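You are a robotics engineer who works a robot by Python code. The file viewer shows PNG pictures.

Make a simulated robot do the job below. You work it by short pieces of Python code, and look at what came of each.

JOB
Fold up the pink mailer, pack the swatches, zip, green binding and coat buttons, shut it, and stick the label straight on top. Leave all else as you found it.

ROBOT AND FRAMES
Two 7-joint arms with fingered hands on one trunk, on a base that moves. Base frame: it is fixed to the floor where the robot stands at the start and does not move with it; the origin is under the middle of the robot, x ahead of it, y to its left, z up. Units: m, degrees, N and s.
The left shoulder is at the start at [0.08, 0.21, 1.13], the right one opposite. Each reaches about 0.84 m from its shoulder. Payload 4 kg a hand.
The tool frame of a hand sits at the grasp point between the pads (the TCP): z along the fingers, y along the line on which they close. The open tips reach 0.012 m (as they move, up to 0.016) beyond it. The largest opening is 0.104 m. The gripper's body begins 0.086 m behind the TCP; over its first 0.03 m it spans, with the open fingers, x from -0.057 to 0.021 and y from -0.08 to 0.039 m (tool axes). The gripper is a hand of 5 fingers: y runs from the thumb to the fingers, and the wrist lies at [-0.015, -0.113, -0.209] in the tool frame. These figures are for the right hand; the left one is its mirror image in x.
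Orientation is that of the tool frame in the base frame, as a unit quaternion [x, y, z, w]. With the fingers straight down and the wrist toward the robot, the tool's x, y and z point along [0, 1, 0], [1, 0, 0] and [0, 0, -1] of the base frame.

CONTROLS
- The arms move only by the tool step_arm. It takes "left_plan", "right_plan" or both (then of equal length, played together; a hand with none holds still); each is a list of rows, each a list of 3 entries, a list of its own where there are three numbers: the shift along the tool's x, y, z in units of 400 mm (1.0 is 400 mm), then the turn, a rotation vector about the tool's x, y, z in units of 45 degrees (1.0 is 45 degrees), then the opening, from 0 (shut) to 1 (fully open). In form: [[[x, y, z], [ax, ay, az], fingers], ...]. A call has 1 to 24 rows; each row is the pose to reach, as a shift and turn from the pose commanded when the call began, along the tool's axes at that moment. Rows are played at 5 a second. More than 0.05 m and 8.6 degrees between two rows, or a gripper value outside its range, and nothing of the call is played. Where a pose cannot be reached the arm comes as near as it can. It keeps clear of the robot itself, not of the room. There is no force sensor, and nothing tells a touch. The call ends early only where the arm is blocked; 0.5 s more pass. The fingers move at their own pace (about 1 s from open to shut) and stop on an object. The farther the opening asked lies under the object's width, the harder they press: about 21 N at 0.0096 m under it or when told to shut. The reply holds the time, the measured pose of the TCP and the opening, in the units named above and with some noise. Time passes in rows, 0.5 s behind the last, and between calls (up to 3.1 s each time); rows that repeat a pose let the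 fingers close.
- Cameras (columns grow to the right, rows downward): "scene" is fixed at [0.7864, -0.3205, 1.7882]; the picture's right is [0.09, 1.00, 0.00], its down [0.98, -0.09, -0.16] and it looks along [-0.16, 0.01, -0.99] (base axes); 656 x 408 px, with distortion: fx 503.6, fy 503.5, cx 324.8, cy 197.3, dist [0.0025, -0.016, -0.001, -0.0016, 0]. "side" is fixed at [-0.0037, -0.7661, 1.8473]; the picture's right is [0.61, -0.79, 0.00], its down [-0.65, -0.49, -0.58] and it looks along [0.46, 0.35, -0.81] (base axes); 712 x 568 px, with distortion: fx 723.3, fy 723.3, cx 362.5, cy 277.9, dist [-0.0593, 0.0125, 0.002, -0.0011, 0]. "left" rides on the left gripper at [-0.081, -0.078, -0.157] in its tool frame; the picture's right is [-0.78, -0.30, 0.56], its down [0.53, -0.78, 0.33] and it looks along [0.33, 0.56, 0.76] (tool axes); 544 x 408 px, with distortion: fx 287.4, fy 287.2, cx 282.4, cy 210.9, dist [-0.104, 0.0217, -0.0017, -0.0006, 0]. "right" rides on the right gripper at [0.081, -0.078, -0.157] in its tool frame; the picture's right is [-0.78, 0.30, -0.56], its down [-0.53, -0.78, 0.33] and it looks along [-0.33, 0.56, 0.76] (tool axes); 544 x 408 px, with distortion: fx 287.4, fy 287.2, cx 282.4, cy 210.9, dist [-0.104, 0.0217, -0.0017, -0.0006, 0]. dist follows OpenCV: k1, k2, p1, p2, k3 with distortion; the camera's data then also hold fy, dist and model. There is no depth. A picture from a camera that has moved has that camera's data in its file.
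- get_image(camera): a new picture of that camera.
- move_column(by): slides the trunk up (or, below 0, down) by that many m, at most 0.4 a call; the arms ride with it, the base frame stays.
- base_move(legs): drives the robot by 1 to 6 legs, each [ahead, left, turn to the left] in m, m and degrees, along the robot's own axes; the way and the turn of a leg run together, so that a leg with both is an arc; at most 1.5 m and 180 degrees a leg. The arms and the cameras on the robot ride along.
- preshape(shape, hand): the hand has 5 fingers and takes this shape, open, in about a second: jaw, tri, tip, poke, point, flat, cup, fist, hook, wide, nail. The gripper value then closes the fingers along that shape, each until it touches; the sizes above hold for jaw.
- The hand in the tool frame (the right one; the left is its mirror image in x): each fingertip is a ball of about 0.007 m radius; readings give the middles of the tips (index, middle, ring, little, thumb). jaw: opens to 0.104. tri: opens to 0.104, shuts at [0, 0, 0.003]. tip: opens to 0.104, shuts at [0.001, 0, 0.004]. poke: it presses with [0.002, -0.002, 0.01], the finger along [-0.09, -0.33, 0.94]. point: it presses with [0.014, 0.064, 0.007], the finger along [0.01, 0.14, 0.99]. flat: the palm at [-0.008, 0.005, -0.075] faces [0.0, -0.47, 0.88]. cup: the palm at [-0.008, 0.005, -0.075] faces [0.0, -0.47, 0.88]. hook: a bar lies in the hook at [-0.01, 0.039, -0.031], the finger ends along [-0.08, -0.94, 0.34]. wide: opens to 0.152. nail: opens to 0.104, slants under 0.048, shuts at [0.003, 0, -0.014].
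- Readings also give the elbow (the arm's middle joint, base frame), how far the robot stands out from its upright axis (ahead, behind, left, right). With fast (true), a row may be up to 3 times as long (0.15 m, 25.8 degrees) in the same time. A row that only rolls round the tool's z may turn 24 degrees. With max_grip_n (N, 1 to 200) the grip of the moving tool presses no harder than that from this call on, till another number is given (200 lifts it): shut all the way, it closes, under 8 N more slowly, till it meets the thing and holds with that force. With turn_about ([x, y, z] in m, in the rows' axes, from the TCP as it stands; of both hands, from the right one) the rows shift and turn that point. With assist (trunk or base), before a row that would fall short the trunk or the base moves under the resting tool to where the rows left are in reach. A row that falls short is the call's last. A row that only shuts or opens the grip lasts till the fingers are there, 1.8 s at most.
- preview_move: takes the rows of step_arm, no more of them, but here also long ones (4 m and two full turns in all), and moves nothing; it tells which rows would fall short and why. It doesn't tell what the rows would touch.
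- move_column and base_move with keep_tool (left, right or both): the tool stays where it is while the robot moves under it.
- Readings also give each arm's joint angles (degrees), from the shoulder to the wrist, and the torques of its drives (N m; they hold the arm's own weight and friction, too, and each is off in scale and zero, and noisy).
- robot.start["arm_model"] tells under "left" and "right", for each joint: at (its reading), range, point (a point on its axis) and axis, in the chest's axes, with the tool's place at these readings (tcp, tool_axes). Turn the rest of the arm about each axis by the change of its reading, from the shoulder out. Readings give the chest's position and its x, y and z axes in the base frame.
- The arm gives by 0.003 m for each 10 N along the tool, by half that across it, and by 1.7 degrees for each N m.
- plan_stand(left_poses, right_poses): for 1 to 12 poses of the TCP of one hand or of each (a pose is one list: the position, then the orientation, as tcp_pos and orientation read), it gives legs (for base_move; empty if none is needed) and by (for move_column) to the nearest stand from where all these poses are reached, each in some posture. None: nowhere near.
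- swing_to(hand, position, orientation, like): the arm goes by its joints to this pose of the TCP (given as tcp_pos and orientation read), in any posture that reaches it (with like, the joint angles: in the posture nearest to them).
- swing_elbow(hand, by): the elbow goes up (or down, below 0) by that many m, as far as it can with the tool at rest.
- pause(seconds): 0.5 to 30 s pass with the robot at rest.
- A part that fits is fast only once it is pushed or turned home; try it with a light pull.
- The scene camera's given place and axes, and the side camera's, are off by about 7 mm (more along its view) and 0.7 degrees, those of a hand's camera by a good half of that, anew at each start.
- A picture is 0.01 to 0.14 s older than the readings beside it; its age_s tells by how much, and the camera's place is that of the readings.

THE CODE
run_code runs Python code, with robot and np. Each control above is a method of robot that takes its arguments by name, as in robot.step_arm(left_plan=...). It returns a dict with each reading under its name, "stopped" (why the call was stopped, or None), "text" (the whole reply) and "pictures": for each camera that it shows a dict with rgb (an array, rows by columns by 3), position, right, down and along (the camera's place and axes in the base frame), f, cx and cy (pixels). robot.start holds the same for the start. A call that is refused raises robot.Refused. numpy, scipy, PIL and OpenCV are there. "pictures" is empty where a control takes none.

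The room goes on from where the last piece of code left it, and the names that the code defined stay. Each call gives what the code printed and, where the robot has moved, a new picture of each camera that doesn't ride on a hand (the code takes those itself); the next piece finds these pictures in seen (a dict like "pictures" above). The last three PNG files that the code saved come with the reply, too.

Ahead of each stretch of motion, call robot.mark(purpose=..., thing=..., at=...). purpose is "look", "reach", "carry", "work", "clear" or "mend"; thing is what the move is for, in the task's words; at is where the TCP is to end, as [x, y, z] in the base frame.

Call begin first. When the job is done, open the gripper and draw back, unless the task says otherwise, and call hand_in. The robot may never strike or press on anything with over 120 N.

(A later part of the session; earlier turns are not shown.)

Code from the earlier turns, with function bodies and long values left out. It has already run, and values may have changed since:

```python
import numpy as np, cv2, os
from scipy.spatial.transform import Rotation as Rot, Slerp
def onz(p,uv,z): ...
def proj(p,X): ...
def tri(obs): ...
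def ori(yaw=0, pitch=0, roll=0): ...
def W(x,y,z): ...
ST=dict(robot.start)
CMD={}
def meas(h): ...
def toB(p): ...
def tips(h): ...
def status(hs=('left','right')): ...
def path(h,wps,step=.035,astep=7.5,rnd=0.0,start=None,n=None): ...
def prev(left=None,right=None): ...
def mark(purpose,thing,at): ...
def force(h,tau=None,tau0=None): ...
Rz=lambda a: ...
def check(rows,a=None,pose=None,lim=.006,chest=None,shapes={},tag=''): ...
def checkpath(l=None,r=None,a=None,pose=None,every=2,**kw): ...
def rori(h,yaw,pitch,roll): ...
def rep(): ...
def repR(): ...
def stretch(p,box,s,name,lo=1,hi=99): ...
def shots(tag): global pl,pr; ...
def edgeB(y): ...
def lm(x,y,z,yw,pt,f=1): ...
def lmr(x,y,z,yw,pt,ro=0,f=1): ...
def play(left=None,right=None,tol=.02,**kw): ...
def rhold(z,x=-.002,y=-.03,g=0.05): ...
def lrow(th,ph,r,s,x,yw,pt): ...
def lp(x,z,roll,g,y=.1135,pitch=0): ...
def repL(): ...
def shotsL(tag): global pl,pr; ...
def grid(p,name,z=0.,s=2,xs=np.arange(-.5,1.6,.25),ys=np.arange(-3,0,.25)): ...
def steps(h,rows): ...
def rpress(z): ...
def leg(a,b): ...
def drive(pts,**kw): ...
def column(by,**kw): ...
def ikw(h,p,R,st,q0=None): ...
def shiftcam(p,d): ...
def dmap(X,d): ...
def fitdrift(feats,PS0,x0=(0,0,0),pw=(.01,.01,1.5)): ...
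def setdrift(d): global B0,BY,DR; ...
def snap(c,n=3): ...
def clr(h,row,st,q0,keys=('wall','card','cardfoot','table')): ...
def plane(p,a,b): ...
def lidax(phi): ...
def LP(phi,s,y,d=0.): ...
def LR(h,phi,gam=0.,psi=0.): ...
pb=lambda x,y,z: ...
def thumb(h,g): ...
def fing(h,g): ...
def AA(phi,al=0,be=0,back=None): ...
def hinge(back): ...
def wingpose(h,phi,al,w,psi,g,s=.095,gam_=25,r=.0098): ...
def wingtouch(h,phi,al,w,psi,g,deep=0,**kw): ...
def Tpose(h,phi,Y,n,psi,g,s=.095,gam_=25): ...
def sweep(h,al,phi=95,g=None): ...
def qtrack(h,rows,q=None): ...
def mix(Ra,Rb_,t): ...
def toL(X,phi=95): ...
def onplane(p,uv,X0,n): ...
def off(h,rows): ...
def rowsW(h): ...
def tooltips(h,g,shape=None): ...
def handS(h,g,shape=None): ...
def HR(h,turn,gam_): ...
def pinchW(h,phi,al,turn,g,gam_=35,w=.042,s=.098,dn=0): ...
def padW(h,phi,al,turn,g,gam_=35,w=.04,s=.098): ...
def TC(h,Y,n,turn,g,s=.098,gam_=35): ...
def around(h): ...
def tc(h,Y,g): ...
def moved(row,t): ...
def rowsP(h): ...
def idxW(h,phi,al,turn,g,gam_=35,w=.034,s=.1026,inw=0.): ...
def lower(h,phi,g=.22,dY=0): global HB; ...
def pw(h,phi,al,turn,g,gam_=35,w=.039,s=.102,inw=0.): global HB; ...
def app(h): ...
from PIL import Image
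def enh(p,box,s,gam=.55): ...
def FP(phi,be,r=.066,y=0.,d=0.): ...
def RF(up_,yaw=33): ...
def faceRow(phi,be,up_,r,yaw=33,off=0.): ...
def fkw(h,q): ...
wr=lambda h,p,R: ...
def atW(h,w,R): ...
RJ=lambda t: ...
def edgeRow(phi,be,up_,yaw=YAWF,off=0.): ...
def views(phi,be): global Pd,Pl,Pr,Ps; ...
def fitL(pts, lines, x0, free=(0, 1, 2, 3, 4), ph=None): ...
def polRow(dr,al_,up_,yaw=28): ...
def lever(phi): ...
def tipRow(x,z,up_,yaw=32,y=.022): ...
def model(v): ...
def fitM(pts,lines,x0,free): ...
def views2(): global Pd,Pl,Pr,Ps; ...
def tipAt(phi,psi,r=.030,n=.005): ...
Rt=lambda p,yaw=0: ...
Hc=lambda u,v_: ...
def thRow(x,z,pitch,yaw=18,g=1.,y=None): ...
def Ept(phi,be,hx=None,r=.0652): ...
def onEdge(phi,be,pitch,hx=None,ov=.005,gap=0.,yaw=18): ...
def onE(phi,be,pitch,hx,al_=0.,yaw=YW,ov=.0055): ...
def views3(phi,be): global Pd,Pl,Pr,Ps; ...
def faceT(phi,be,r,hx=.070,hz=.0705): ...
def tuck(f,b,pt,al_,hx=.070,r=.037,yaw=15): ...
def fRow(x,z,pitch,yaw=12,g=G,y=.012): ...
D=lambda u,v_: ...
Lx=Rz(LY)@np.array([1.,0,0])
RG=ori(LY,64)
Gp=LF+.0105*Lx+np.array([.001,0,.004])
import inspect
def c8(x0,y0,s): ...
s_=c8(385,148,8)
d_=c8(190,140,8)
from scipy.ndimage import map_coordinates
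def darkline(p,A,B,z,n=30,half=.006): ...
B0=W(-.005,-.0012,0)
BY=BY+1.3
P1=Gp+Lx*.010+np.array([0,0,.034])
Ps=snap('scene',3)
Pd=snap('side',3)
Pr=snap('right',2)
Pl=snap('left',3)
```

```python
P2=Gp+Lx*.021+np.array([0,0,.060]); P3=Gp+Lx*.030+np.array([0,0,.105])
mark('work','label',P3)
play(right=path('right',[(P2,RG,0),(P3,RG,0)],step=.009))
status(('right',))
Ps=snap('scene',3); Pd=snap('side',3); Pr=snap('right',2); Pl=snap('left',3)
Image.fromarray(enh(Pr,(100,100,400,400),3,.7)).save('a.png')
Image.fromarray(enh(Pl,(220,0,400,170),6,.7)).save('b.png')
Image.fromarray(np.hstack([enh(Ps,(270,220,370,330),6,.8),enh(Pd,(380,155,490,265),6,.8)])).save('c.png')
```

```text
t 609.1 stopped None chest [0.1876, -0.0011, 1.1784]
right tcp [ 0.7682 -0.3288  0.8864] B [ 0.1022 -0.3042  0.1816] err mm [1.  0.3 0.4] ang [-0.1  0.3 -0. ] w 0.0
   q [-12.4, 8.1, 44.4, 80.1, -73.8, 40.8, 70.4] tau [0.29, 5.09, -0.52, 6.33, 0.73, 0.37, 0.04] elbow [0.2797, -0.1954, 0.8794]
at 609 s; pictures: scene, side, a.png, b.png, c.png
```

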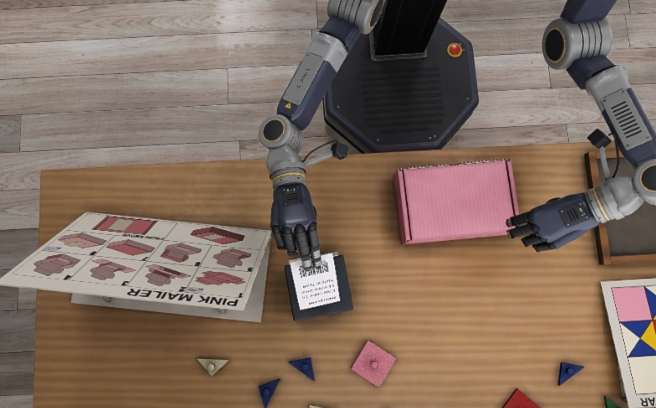

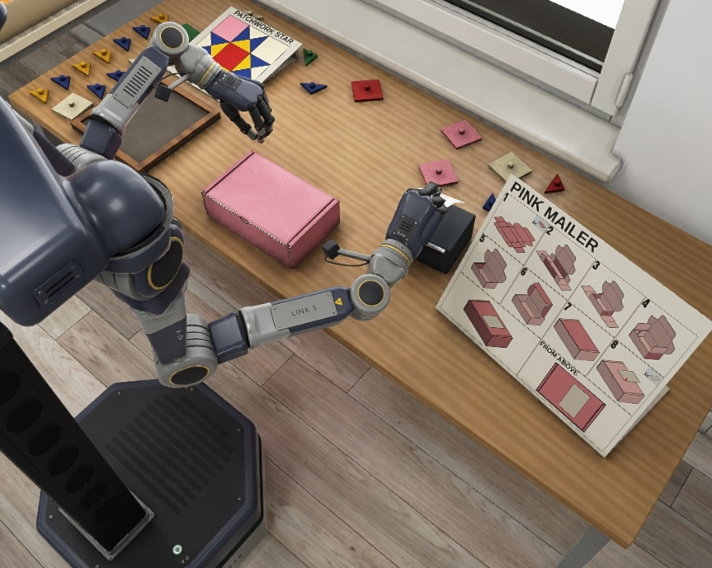

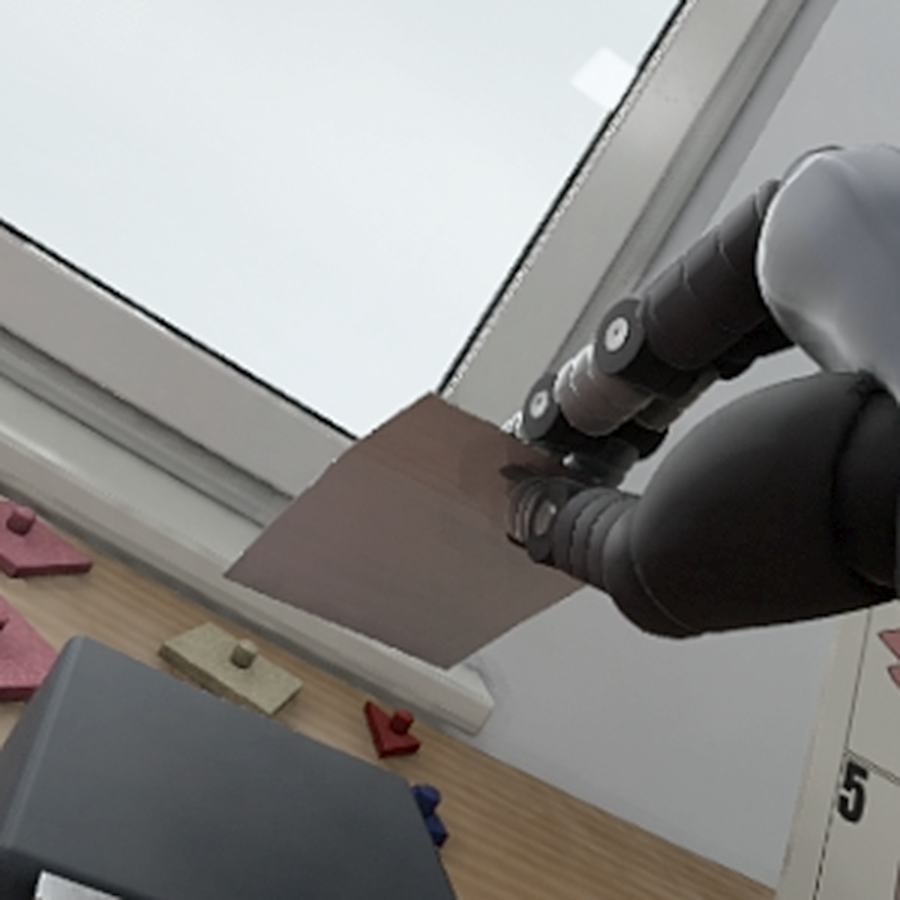

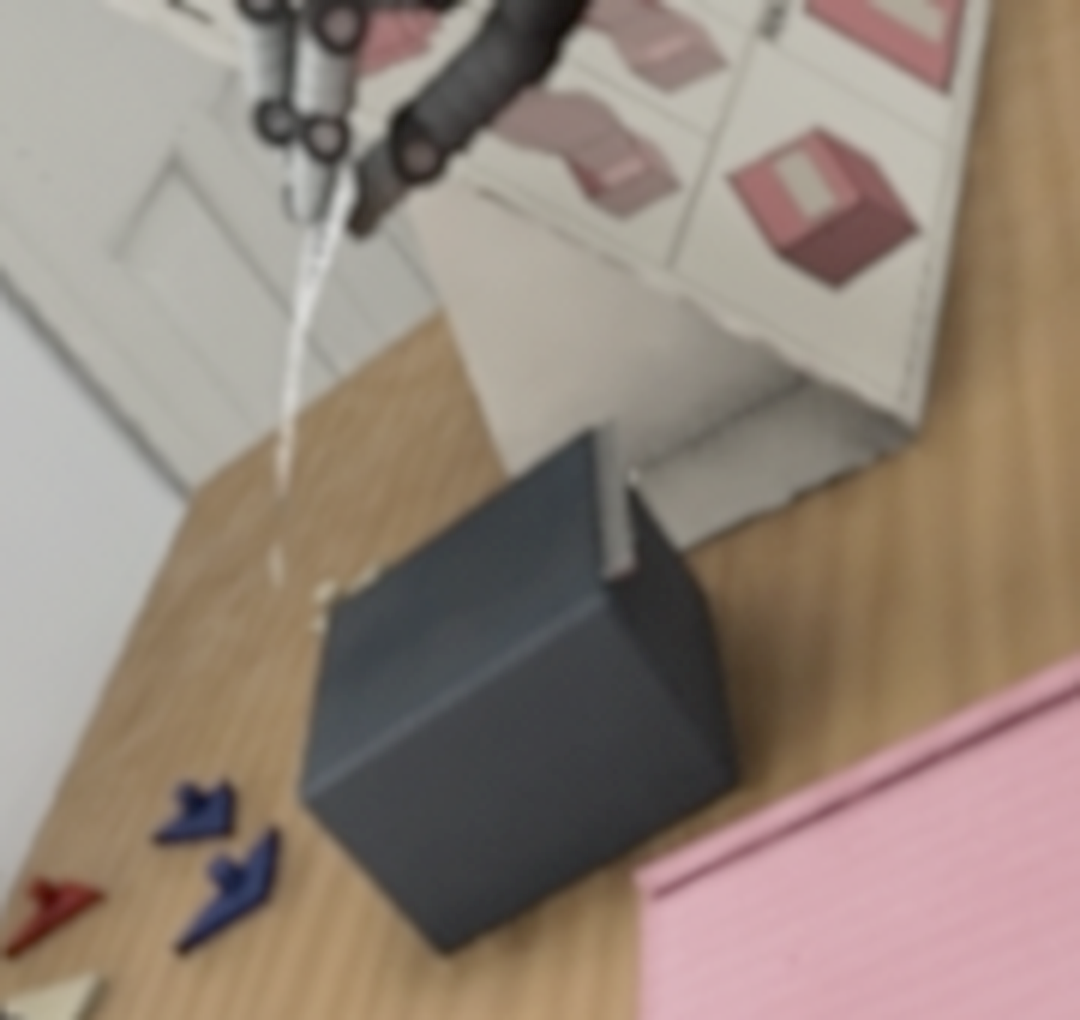

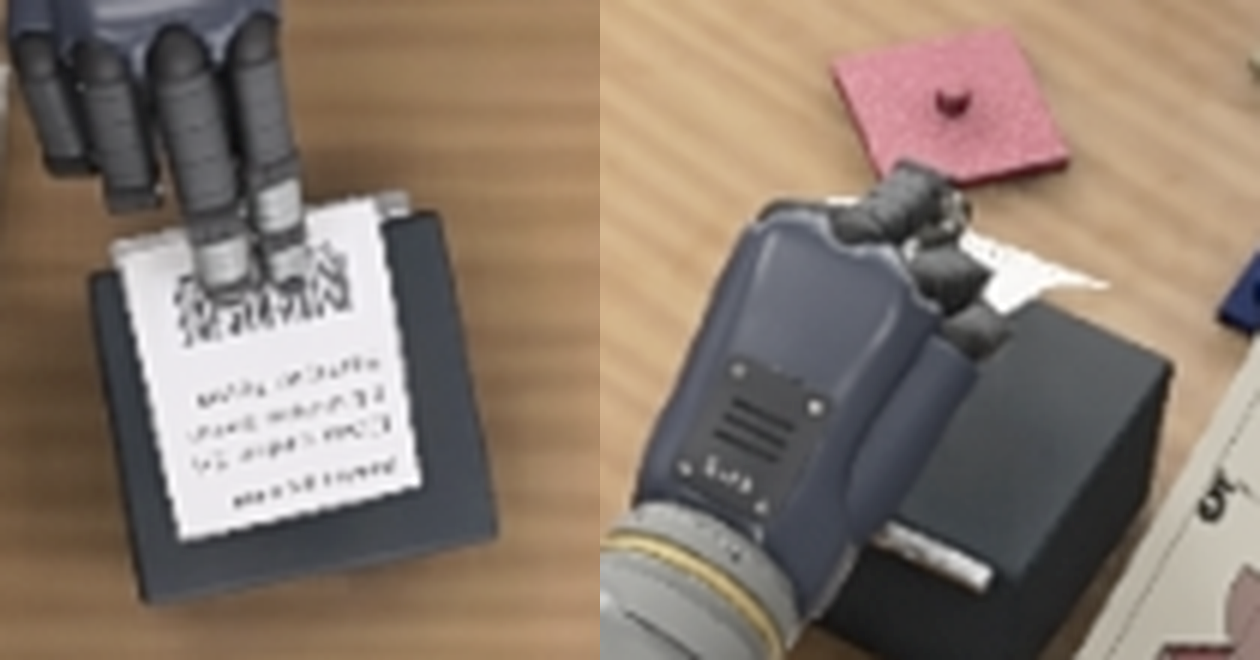

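```python
s_=c8(270,220,6); d_=c8(380-100,155,6); r_=c8(100,100,3); l_=c8(220,0,6)
obs={'RL':[(Ps,s_(423,486)),(Pr,r_(224,576))],'RR':[(Ps,s_(180,542)),(Pr,r_(447,668)),(Pd,d_(1112,286))],'FL':[(Ps,s_(376,198)),(Pr,r_(431,392))]}
p,R=meas('right'); LC={}
for k,o in obs.items():
    X,res=tri(o); LC[k]=X; print(k,X,'rel (label axes)',Rz(4.45).T@(X-p),res)
print(Rz(4.45).T@(onz(Ps,s_(119,253),LC['FL'][2])-p))
print(np.linalg.norm(LC['RL']-LC['RR']),np.linalg.norm(LC['RL']-LC['FL']))
e=LC['RL']-LC['RR']; print('edge yaw',np.degrees(np.arctan2(-e[0],e[1])),'dz',e[2])
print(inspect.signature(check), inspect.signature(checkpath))
for pit in (64,70):
  RB=ori(BY,pit)
  rows=path('right',[(W(-.02,-.03,.17),RB,0),(W(-.025,-.02,.14),RB,0),(W(-.043,-.02,.095),RB,0),(W(-.085,-.02,.095),RB,0)],step=.03)
  print(qtrack('right',rows)); prev(right=rows)
```

```text
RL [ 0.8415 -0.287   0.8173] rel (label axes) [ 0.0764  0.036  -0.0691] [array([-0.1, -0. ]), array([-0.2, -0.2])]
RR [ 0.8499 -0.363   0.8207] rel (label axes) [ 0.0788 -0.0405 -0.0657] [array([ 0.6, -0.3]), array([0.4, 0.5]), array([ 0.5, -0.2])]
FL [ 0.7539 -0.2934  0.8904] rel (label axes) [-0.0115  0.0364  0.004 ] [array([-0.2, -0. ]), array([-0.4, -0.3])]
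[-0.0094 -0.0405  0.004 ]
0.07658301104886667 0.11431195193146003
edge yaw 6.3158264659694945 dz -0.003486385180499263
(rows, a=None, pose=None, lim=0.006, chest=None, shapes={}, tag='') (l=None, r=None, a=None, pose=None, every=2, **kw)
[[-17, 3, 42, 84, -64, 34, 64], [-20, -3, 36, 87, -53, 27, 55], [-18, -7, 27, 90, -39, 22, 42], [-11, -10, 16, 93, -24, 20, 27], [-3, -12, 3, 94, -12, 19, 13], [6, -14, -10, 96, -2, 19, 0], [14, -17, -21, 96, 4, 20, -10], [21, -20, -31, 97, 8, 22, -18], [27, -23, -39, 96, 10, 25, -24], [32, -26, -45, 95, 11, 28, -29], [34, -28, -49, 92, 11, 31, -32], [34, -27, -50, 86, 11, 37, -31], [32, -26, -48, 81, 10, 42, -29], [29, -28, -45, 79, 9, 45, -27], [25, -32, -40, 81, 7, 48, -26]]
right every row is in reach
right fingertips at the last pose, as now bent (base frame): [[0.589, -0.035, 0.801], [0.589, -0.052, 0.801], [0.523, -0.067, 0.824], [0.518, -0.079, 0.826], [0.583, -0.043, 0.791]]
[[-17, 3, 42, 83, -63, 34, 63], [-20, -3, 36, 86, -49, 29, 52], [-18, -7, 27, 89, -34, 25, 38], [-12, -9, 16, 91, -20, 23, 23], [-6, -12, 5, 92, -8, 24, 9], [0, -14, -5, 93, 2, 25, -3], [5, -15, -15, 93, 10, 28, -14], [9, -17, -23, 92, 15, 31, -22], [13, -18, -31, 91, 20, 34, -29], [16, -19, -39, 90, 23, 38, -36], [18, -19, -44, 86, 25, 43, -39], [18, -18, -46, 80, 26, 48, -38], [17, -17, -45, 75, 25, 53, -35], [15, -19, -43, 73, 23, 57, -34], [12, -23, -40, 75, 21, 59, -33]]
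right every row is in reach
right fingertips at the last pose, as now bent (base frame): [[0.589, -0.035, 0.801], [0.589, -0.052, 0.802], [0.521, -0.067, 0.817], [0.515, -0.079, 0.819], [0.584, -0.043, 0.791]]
at 609 s; pictures: scene, side
```

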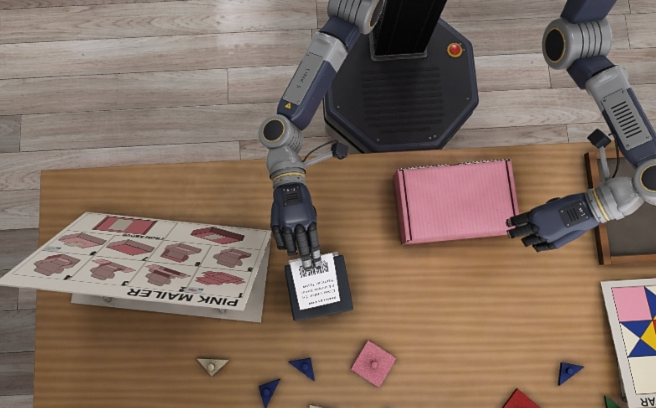

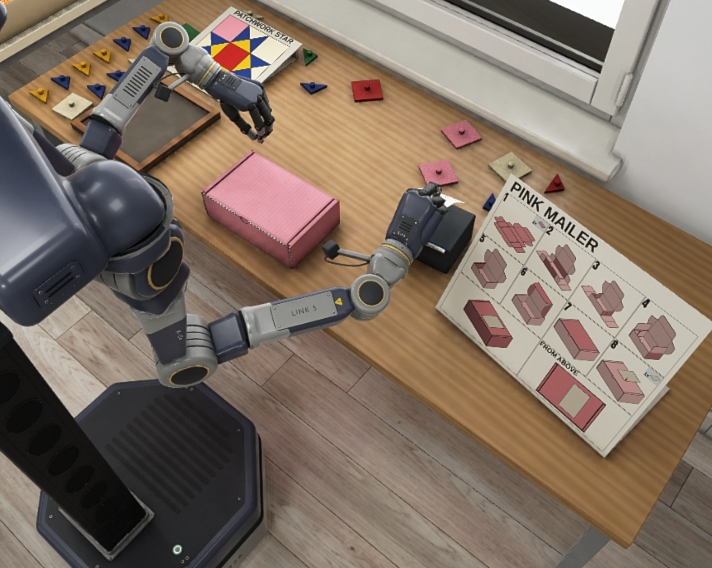

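```python
cax=np.array([-.0022,.0766,-.0035]); cax/=np.linalg.norm(cax)
v=np.cross(cax,[0,1,0]); Ral=Rot.from_rotvec(v/np.linalg.norm(v)*np.arcsin(np.linalg.norm(v))).as_matrix()
RB=Rz(BY)@Ral@Rz(4.45).T@RG
rear=Ral@np.array([.0776,-.0022,-.0674]); print(rear)
H1=W(*(np.array([.0575,-.018,.0715+.012])-rear)); print(toB(H1))
mid=W(.02,-.13,.18)
rows=path('right',[(mid,mix(RG,RB,.6),0),(H1,RB,0)],step=.022,rnd=2.5)
print(len(rows),steps('right',rows),qtrack('right',rows)[-1])
mark('carry','label',H1)
play(right=rows)
status()
Ps=snap('scene',4); Pd=snap('side',4); Pr=snap('right',3); Pl=snap('left',3)
Image.fromarray(enh(Pr,(100,100,400,400),3,.7)).save('a.png')
Image.fromarray(enh(Pl,(244,0,544,300),4,.7)).save('b.png')
Image.fromarray(np.hstack([enh(Ps,(385,138,535,258),6,.8),enh(Pd,(200,140,350,260),6,.8)])).save('c.png')
```

```text
[ 0.0775 -0.0013 -0.0675]
[-0.02   -0.0167  0.151 ]
15 (np.float64(0.021), np.float64(0.5)) [39, -28, -54, 88, 12, 35, -32]
t 612.6 stopped None chest [0.1863, -0.0004, 1.1793]
left tcp [0.737  0.0614 0.8385] B [0.0668 0.0857 0.1337] err mm [-2.1  1.  -1.3] ang [0.2 0.3 0.3] w 0.0044
   q [-1.1, 32.6, 10.6, 71.3, 47.9, -90.2, -73.7] tau [-0.23, 12.33, 0.05, 5.6, 1.08, 0.26, 0.02] elbow [0.4151, 0.1953, 0.9162]
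right tcp [ 0.6502 -0.0409  0.8537] B [-0.0189 -0.0175  0.1489] err mm [ 1.2 -0.9 -2.1] ang [ 0.1  0.1 -0.2] w 0.0
   q [29.5, -22.9, -52.9, 88.0, 28.1, 37.5, -43.0] tau [-0.25, -0.93, -2.53, 6.57, -0.41, 0.65, -0.03] elbow [0.1358, -0.1599, 0.906]
at 613 s; pictures: scene, side, a.png, b.png, c.png
```

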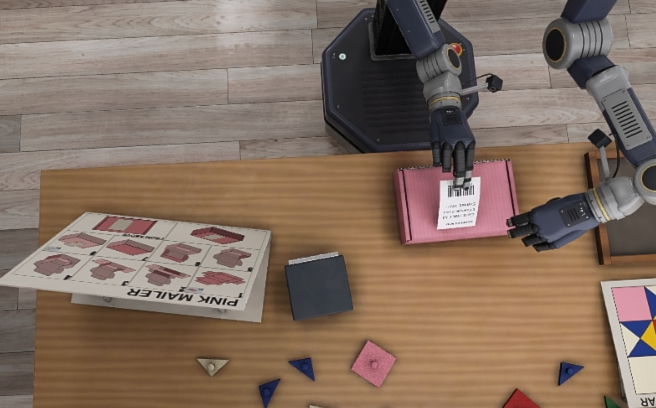

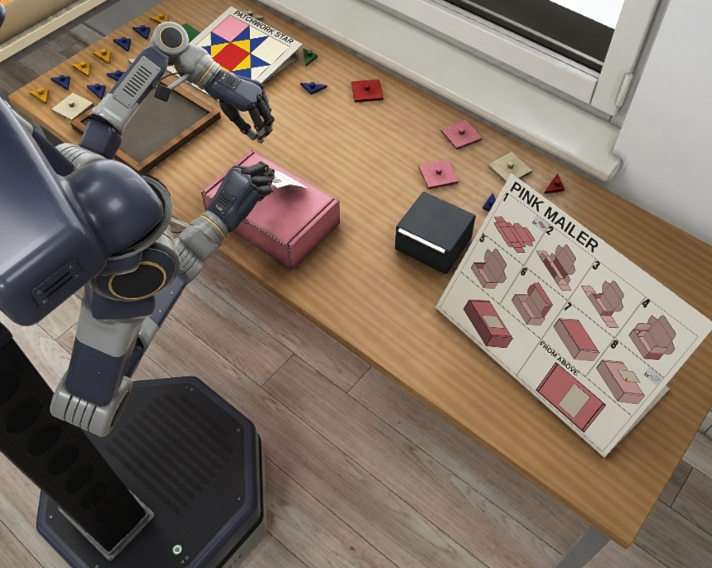

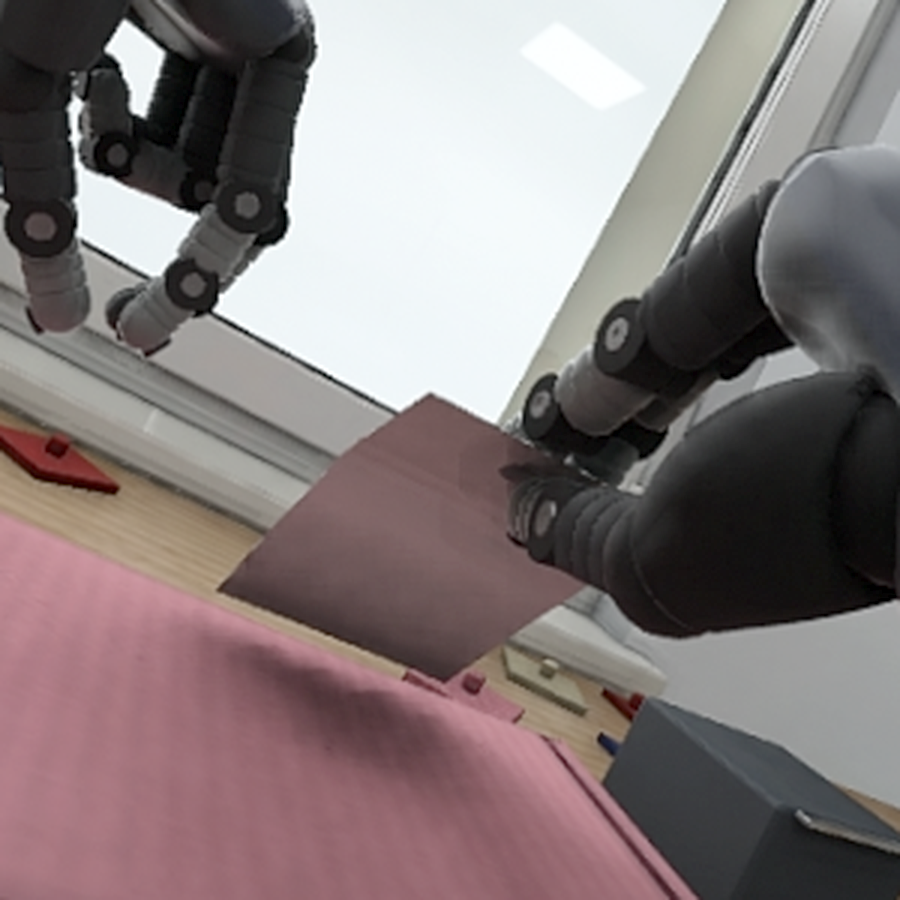

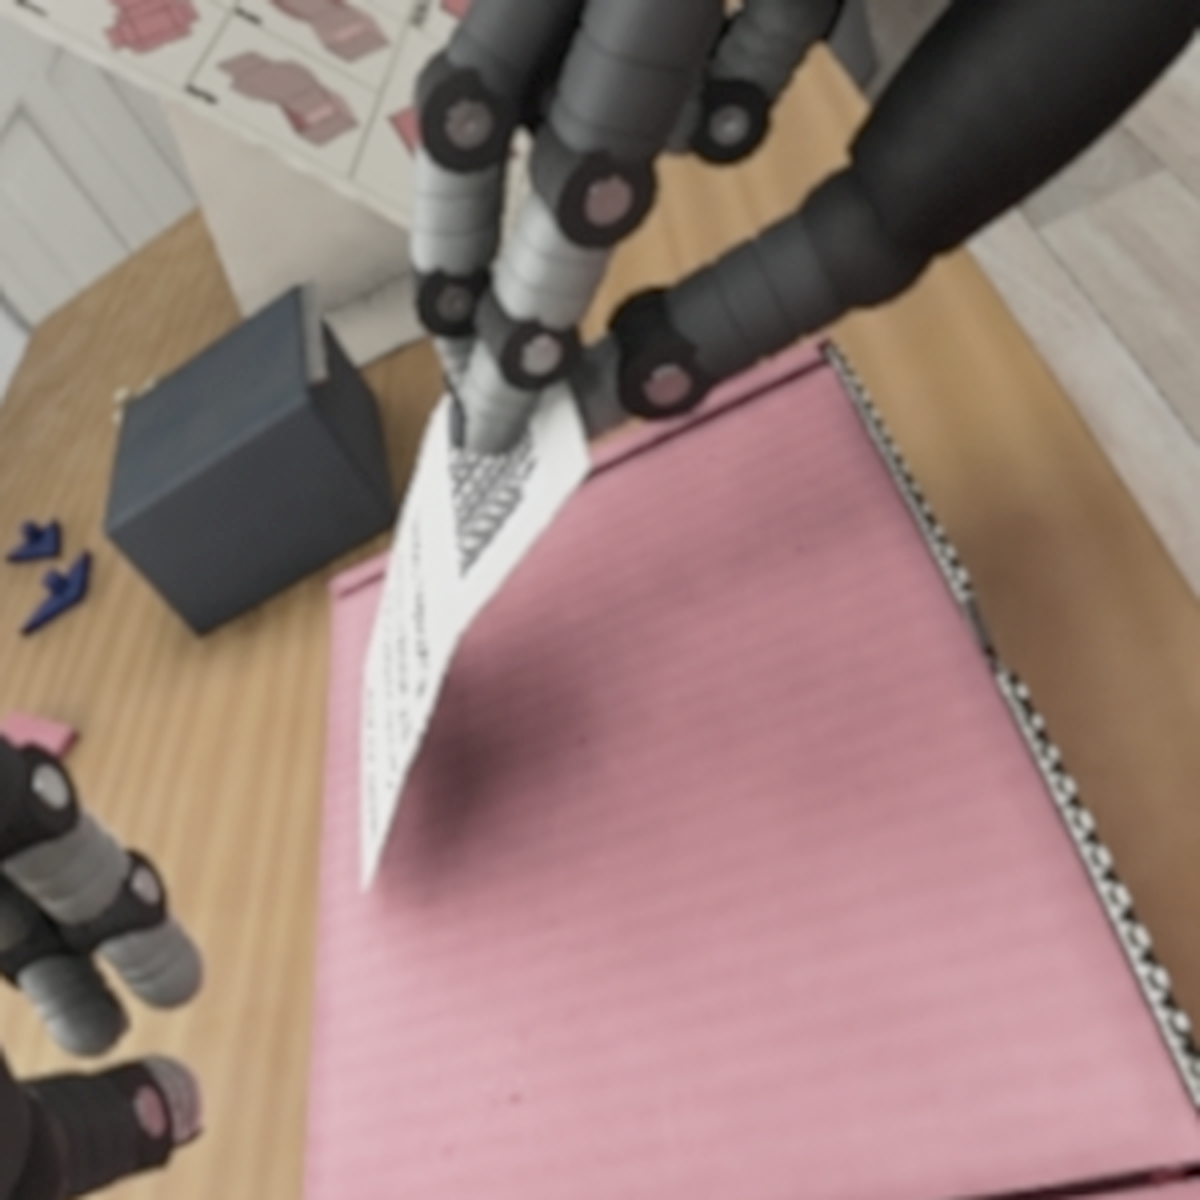

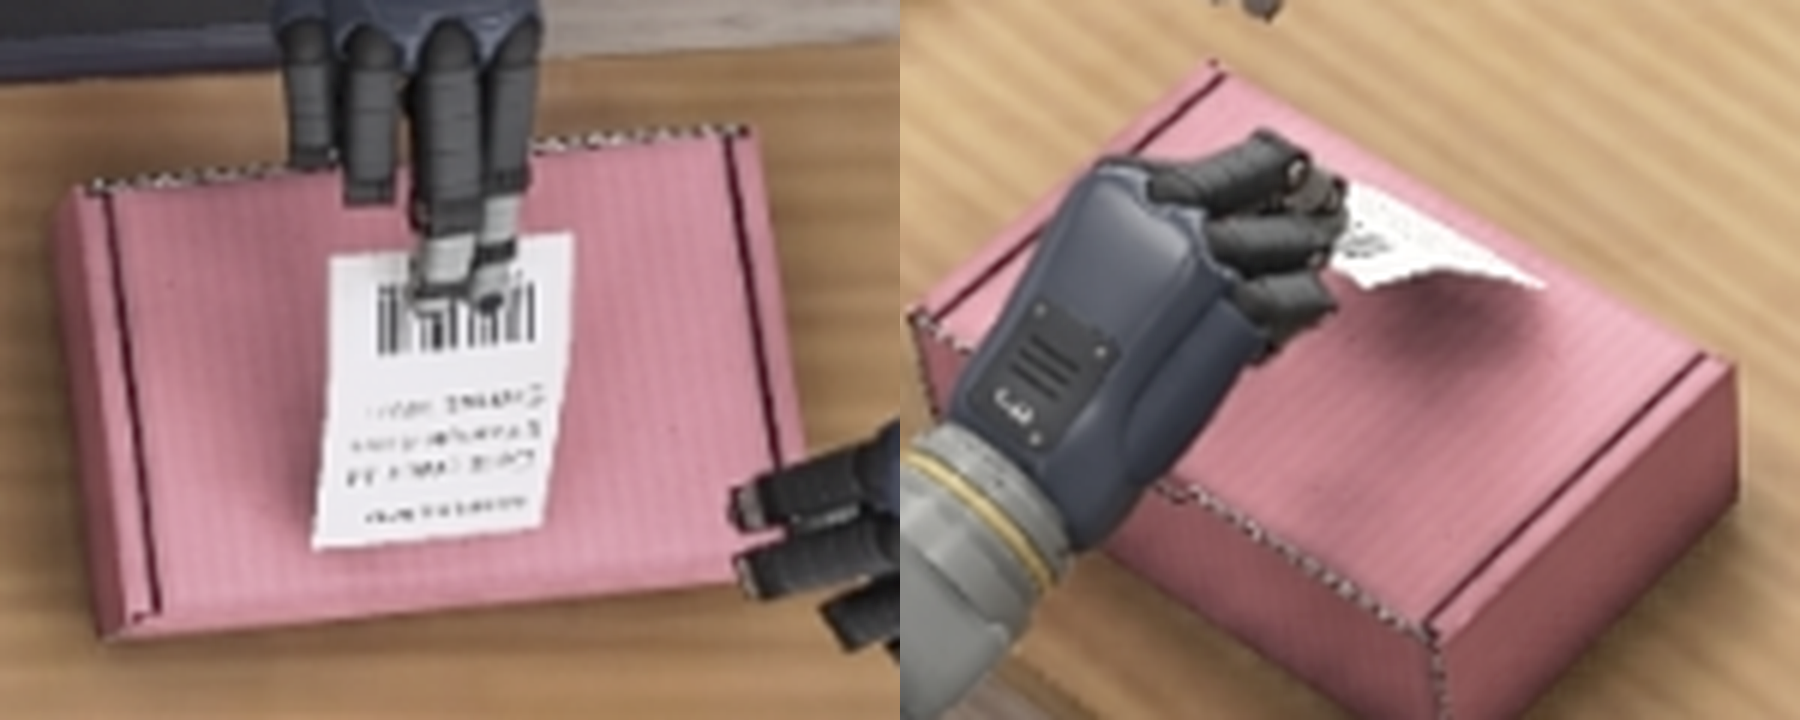

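```python
s_=c8(385,138,6); d_=c8(200-150,140,6); r_=c8(100,100,3); l_=c8(244,0,4)
obs={'RL':[(Ps,s_(542,526)),(Pr,r_(218,590))],'RR':[(Ps,s_(311,549)),(Pd,d_(1552,289))],'FL':[(Ps,s_(575,232)),(Pr,r_(431,392))],'FR':[(Ps,s_(330,255))]}
LC={}
for k,o in obs.items():
    if len(o)>1:
        X,res=tri(o); LC[k]=X; print(k,toB(X),res)
print('FR',toB(onz(Ps,s_(330,255),LC['FL'][2])))
for k,uv in (('RL',l_(366,893)),('FL',l_(592,468))):
    X,res=tri([obs[k][0],(Pl,uv)]); print(k,'scene+left',toB(X),res)
# lid corners in left camera for offset
print('lid FR',tri([(Ps,s_(107,195)),(Pl,l_(829,359))]), )
X,res=tri([(Ps,s_(107,195)),(Pl,l_(829,359))]); print(toB(X))
X,res=tri([(Ps,s_(157,613)),(Pl,l_(338,595))]); print(toB(X),res)
X,res=tri([(Ps,s_(157,613)),(Pr,r_(556,748))]); print(toB(X),res)
print(np.round((tips('left')-meas('left')[0])@meas('left')[1],4))
print([toB(t) for t in tips('right')])
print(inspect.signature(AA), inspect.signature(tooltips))
```

```text
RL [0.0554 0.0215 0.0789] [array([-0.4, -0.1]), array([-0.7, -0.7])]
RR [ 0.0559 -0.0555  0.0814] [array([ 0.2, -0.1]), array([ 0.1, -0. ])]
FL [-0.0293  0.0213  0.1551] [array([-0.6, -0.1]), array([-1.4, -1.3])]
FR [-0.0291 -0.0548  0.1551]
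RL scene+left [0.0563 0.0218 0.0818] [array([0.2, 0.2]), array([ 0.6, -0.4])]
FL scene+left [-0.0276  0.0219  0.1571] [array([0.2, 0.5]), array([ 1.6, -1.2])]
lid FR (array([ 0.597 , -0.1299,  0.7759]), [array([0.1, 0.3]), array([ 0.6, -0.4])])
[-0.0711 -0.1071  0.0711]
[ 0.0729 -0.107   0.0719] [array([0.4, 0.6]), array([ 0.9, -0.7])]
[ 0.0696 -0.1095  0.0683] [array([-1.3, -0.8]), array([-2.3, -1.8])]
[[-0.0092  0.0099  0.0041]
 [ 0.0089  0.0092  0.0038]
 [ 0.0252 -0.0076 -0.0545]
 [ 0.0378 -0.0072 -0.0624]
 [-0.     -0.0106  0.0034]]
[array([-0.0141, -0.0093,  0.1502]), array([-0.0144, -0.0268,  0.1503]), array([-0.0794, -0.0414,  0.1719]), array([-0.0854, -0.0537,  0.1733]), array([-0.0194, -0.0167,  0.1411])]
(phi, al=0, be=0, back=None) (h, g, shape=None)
at 613 s; pictures: none, as the robot has not moved
```

```python
for yaw,pit in ((72,3),(60,3),(80,3),(90,3),(72,8)):
    R_=rori('left',yaw,pit,0)
    rows=path('left',[(W(.05,.02,.115),R_,.05),(W(.042,-.017,.09),R_,.05),(W(.042,-.017,.076),R_,.05),(W(-.04,-.017,.076),R_,.05)],step=.03)
    q=qtrack('left',rows); print(yaw,pit,q[-4],q[-1], ((np.array(ST['left_fingertips'])@R_.T)[:,2]*1000).round(1))
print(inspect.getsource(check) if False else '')
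for g in (0,.05,.2,.35,.5): print(g,np.round(tooltips('left',g),4).tolist())
```

```text
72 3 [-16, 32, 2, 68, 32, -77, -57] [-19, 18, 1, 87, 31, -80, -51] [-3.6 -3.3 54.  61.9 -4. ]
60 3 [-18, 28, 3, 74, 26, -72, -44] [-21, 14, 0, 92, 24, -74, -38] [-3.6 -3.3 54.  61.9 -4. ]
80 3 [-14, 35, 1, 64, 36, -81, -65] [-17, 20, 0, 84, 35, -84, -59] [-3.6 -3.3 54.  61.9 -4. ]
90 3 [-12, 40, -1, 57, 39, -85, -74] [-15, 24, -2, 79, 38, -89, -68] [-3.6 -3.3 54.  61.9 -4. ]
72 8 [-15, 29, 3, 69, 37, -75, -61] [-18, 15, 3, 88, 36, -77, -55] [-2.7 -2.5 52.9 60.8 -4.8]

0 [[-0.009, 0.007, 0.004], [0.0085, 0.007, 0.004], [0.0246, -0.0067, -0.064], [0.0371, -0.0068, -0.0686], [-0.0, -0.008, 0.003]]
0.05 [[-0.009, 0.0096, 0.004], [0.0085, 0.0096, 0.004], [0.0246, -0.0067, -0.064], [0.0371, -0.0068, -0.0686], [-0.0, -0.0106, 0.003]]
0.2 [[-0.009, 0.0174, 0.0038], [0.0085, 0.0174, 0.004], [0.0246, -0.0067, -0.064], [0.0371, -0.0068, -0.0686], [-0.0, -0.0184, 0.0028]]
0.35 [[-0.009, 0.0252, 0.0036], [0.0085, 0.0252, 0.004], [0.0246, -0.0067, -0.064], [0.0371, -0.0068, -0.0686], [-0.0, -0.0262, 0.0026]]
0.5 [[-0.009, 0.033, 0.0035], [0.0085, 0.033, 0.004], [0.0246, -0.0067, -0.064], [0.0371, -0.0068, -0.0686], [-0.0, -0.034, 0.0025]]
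at 613 s; pictures: none, as the robot has not moved
```

```python
RP=rori('left',80,2,0)
y0=toB(H1)[1]; ox=-.001; oz=.001  # command minus measured
def arc(h): return W(.0565-np.sqrt(.1015**2-h**2)+ox,y0,.071+h+oz)
wr=[(arc(.069),RB,0),(arc(.06),RB,0),(arc(.05),RB,0),(arc(.04),RB,0),(arc(.031),RB,0)]
rr=path('right',wr,step=.005)
rl=path('left',[(W(.055,.03,.125),mix(CMD['left'][1],RP,.7),.2),(W(.046,-.012,.108),RP,.3),(W(.042,-.017,.095),RP,.3)],rnd=1,step=.012,n=len(rr))
print(len(rr),steps('left',rl),steps('right',rr),[toB(w[0]) for w in wr])
mark('carry','label',rr[-1][0])
play(left=rl,right=rr)
status()
Ps=snap('scene',4); Pd=snap('side',4); Pr=snap('right',3); Pl=snap('left',3)
Image.fromarray(enh(Pr,(100,100,400,400),3,.7)).save('a.png')
Image.fromarray(enh(Pl,(144,0,544,408),3,.7)).save('b.png')
Image.fromarray(np.hstack([enh(Ps,(385,138,535,258),6,.8),enh(Pd,(200,140,350,260),6,.8)])).save('c.png')
```

```text
11 (np.float64(0.011), np.float64(2.3)) (np.float64(0.005), np.float64(0.0)) [array([-0.0189, -0.0167,  0.141 ]), array([-0.0264, -0.0167,  0.132 ]), array([-0.0328, -0.0167,  0.122 ]), array([-0.0378, -0.0167,  0.112 ]), array([-0.0412, -0.0167,  0.103 ])]
t 615.2 stopped None chest [0.1854, 0.0002, 1.1799]
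left tcp [ 0.7099 -0.042   0.7987] B [ 0.0409 -0.018   0.0939] err mm [-1.2 -1.  -1.1] ang [-0.2  0.4 -0.1] w 0.03
   q [-15.1, 36.0, 2.1, 65.5, 34.1, -84.0, -63.3] tau [-0.35, 12.42, 0.23, 6.19, 0.85, 0.39, 0.02] elbow [0.4245, 0.1579, 0.9251]
right tcp [ 0.6289 -0.0397  0.8085] B [-0.0402 -0.0166  0.1037] err mm [1.  0.1 0.7] ang [ 0.  -0.   0.2] w 0.0
   q [25.1, -21.9, -49.6, 78.9, 25.4, 46.5, -37.0] tau [0.19, -0.51, -1.95, 5.97, -0.36, 0.86, 0.1] elbow [0.1387, -0.1727, 0.9073]
at 615 s; pictures: scene, side, a.png, b.png, c.png
```

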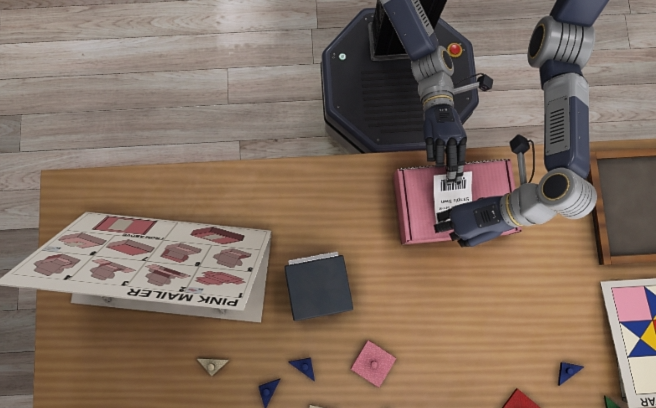

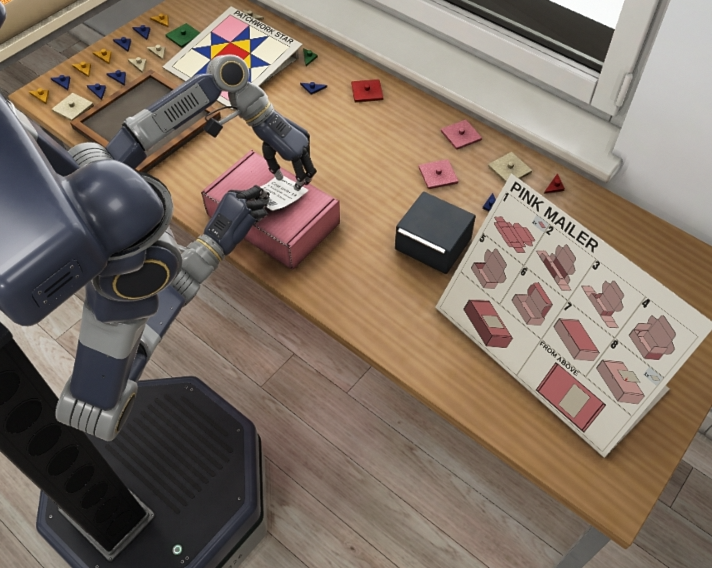

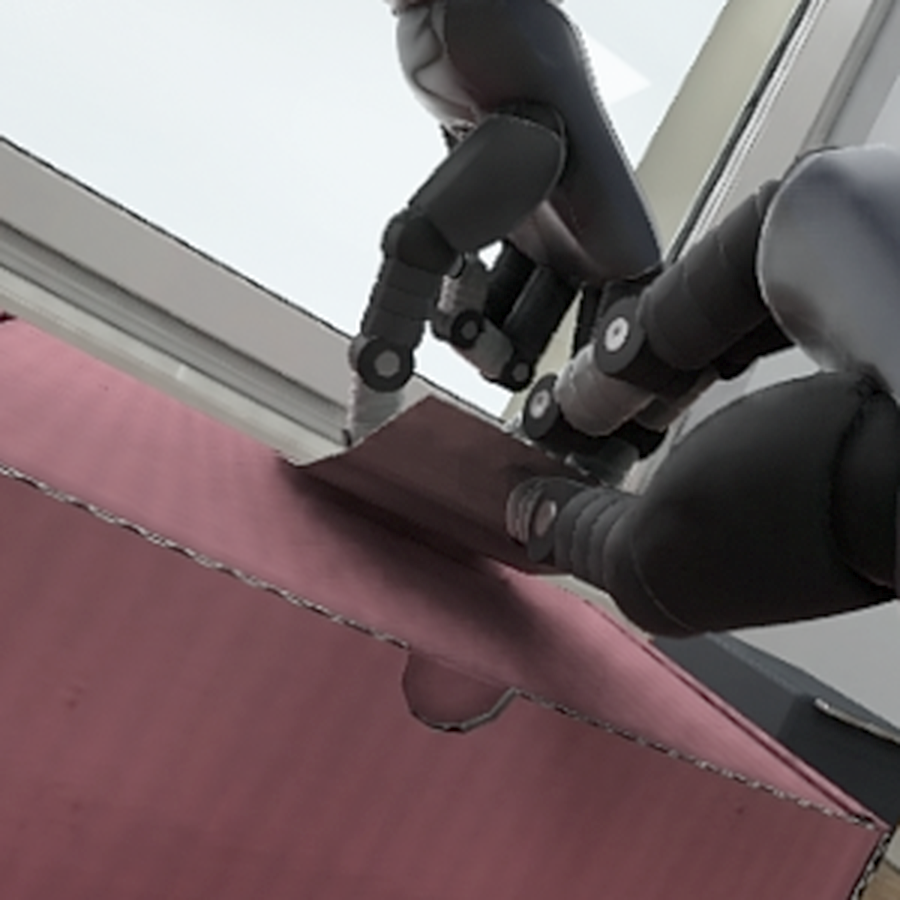

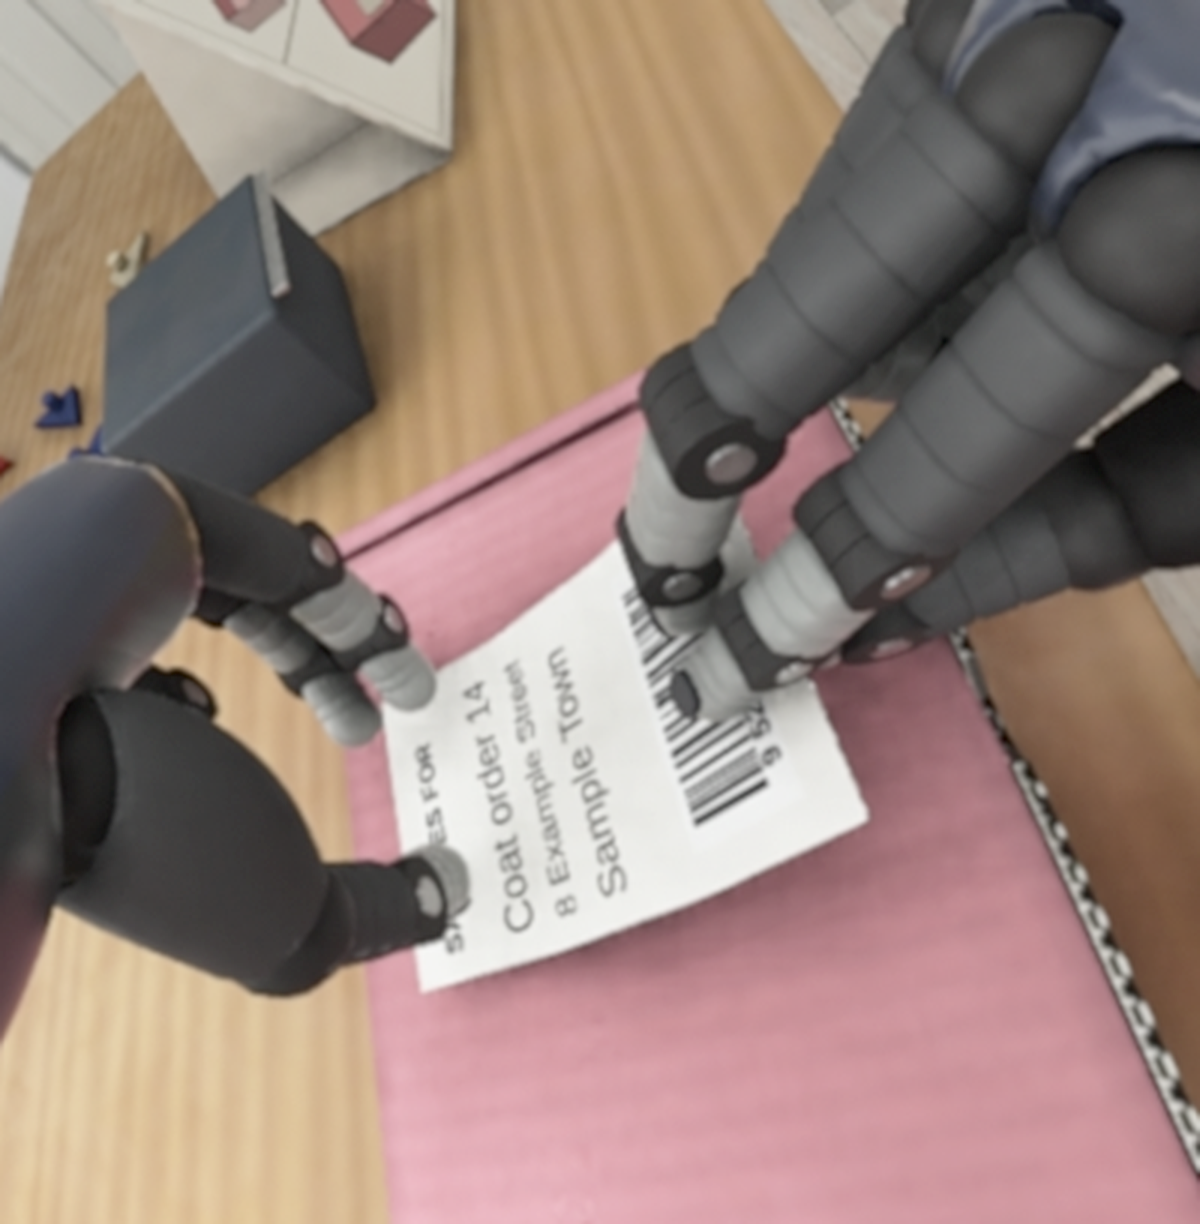

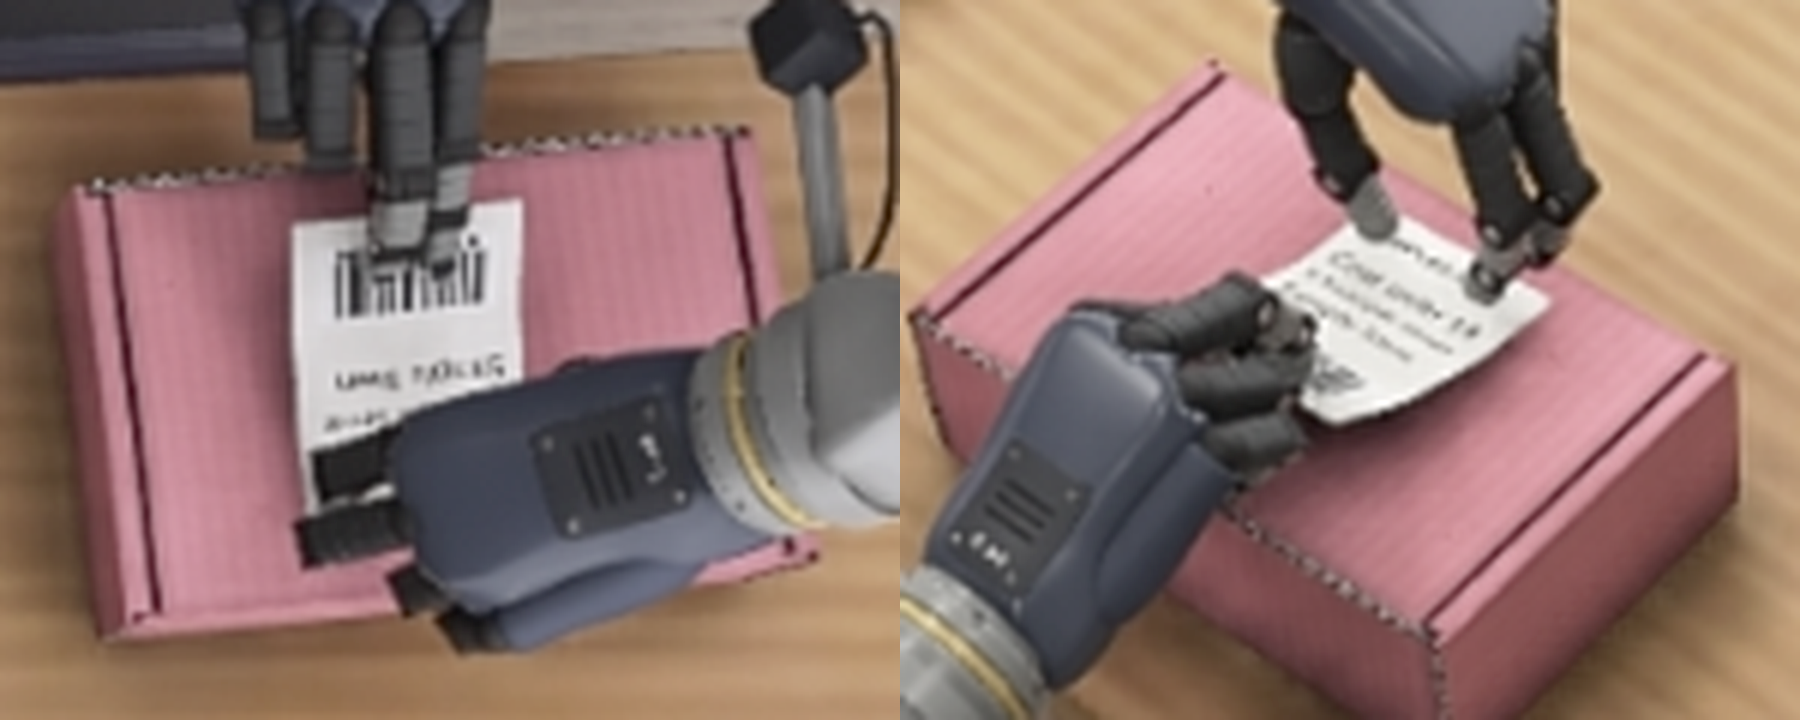

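```python
s_=c8(385,138,6); d_=c8(200-150,140,6); r_=c8(100,100,3); l_=c8(144,0,3)
print('RL left',toB(onz(Pl,l_(421,992),.776)),'RR side',toB(onz(Pd,d_(1551,292),.776)),'RL side',toB(onz(Pd,d_(1402,215),.776)))
X,res=tri([(Ps,s_(523,199)),(Pl,l_(868,820))]); print('FL',toB(X),res)
X2,res=tri([(Ps,s_(523,199)),(Pr,r_(431,393))]); print('FL',toB(X2),res)
print('FR',toB(onz(Ps,s_(293,223),X[2])))
for uv in ((343,559),(637,405)): print('gap',toB(onz(Pl,l_(*uv),.776)))
for uv in ((357,850),(390,1200)): print('rear',toB(onz(Pl,l_(*uv),.774)))
for uv in ((972,680),(1195,1170)): print('front',toB(onz(Pl,l_(*uv),.776)))
tau0=np.array(ST['left_joint torques'])
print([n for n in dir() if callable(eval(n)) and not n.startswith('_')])
```

```text
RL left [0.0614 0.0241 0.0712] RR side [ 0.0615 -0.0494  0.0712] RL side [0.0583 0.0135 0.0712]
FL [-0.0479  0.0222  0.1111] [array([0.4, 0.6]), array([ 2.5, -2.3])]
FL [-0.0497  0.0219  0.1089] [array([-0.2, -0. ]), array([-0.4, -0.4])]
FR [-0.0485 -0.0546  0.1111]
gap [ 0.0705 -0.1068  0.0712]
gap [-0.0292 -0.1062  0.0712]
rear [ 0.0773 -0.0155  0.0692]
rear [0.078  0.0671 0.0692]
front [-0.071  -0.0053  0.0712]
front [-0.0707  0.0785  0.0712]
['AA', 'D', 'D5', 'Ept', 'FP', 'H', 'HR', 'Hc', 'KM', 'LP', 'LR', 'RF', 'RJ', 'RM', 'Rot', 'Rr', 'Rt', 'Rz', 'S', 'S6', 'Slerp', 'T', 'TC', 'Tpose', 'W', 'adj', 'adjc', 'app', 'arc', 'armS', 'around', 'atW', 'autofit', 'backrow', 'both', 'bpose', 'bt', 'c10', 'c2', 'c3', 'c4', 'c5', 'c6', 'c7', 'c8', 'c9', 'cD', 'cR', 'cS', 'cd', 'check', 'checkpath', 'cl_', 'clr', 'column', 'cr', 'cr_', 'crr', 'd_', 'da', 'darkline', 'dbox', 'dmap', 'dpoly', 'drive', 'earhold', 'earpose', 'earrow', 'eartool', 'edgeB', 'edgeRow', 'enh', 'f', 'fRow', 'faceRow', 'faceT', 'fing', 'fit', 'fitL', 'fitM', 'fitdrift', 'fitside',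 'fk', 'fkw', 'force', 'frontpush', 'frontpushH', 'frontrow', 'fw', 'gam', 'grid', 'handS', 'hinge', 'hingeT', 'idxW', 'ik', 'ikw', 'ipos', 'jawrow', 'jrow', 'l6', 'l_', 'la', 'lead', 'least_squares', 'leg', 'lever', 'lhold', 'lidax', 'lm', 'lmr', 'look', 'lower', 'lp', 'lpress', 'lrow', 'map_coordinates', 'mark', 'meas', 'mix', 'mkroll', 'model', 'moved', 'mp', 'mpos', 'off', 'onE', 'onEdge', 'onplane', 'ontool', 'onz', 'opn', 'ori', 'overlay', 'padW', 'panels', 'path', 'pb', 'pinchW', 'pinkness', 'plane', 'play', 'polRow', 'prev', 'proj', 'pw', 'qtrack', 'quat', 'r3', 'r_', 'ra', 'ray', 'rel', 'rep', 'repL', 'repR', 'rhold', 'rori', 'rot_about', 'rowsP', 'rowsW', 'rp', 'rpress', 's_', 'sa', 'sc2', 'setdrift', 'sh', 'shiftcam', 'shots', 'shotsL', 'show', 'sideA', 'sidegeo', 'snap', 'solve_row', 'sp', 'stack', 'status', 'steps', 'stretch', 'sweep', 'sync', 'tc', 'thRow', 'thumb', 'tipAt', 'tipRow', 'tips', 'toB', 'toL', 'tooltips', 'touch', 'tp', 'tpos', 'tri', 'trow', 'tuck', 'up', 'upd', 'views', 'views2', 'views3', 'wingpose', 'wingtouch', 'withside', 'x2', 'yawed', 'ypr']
at 615 s; pictures: none, as the robot has not moved
```

```python
X,res=tri([(Pd,d_(1551,292)),(Pl,l_(381,702))]); print('RR',toB(X),res)
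print(toB(onz(Pl,l_(381,702),.776)))
Image.fromarray(enh(Pd,(255,160,325,220),14,.9)).save('a.png')
Image.fromarray(enh(Pl,(240,160,400,345),6,.9)).save('b.png')
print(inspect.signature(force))
print(proj(Pd,[W(.057,-.0555,.071),W(.057,.0215,.071)]), d_(1551,292))
```

```text
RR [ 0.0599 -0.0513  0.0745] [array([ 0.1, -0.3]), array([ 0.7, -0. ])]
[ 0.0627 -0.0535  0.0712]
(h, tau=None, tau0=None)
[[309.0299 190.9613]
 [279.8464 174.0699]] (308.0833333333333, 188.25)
at 615 s; pictures: a.png, b.png
```

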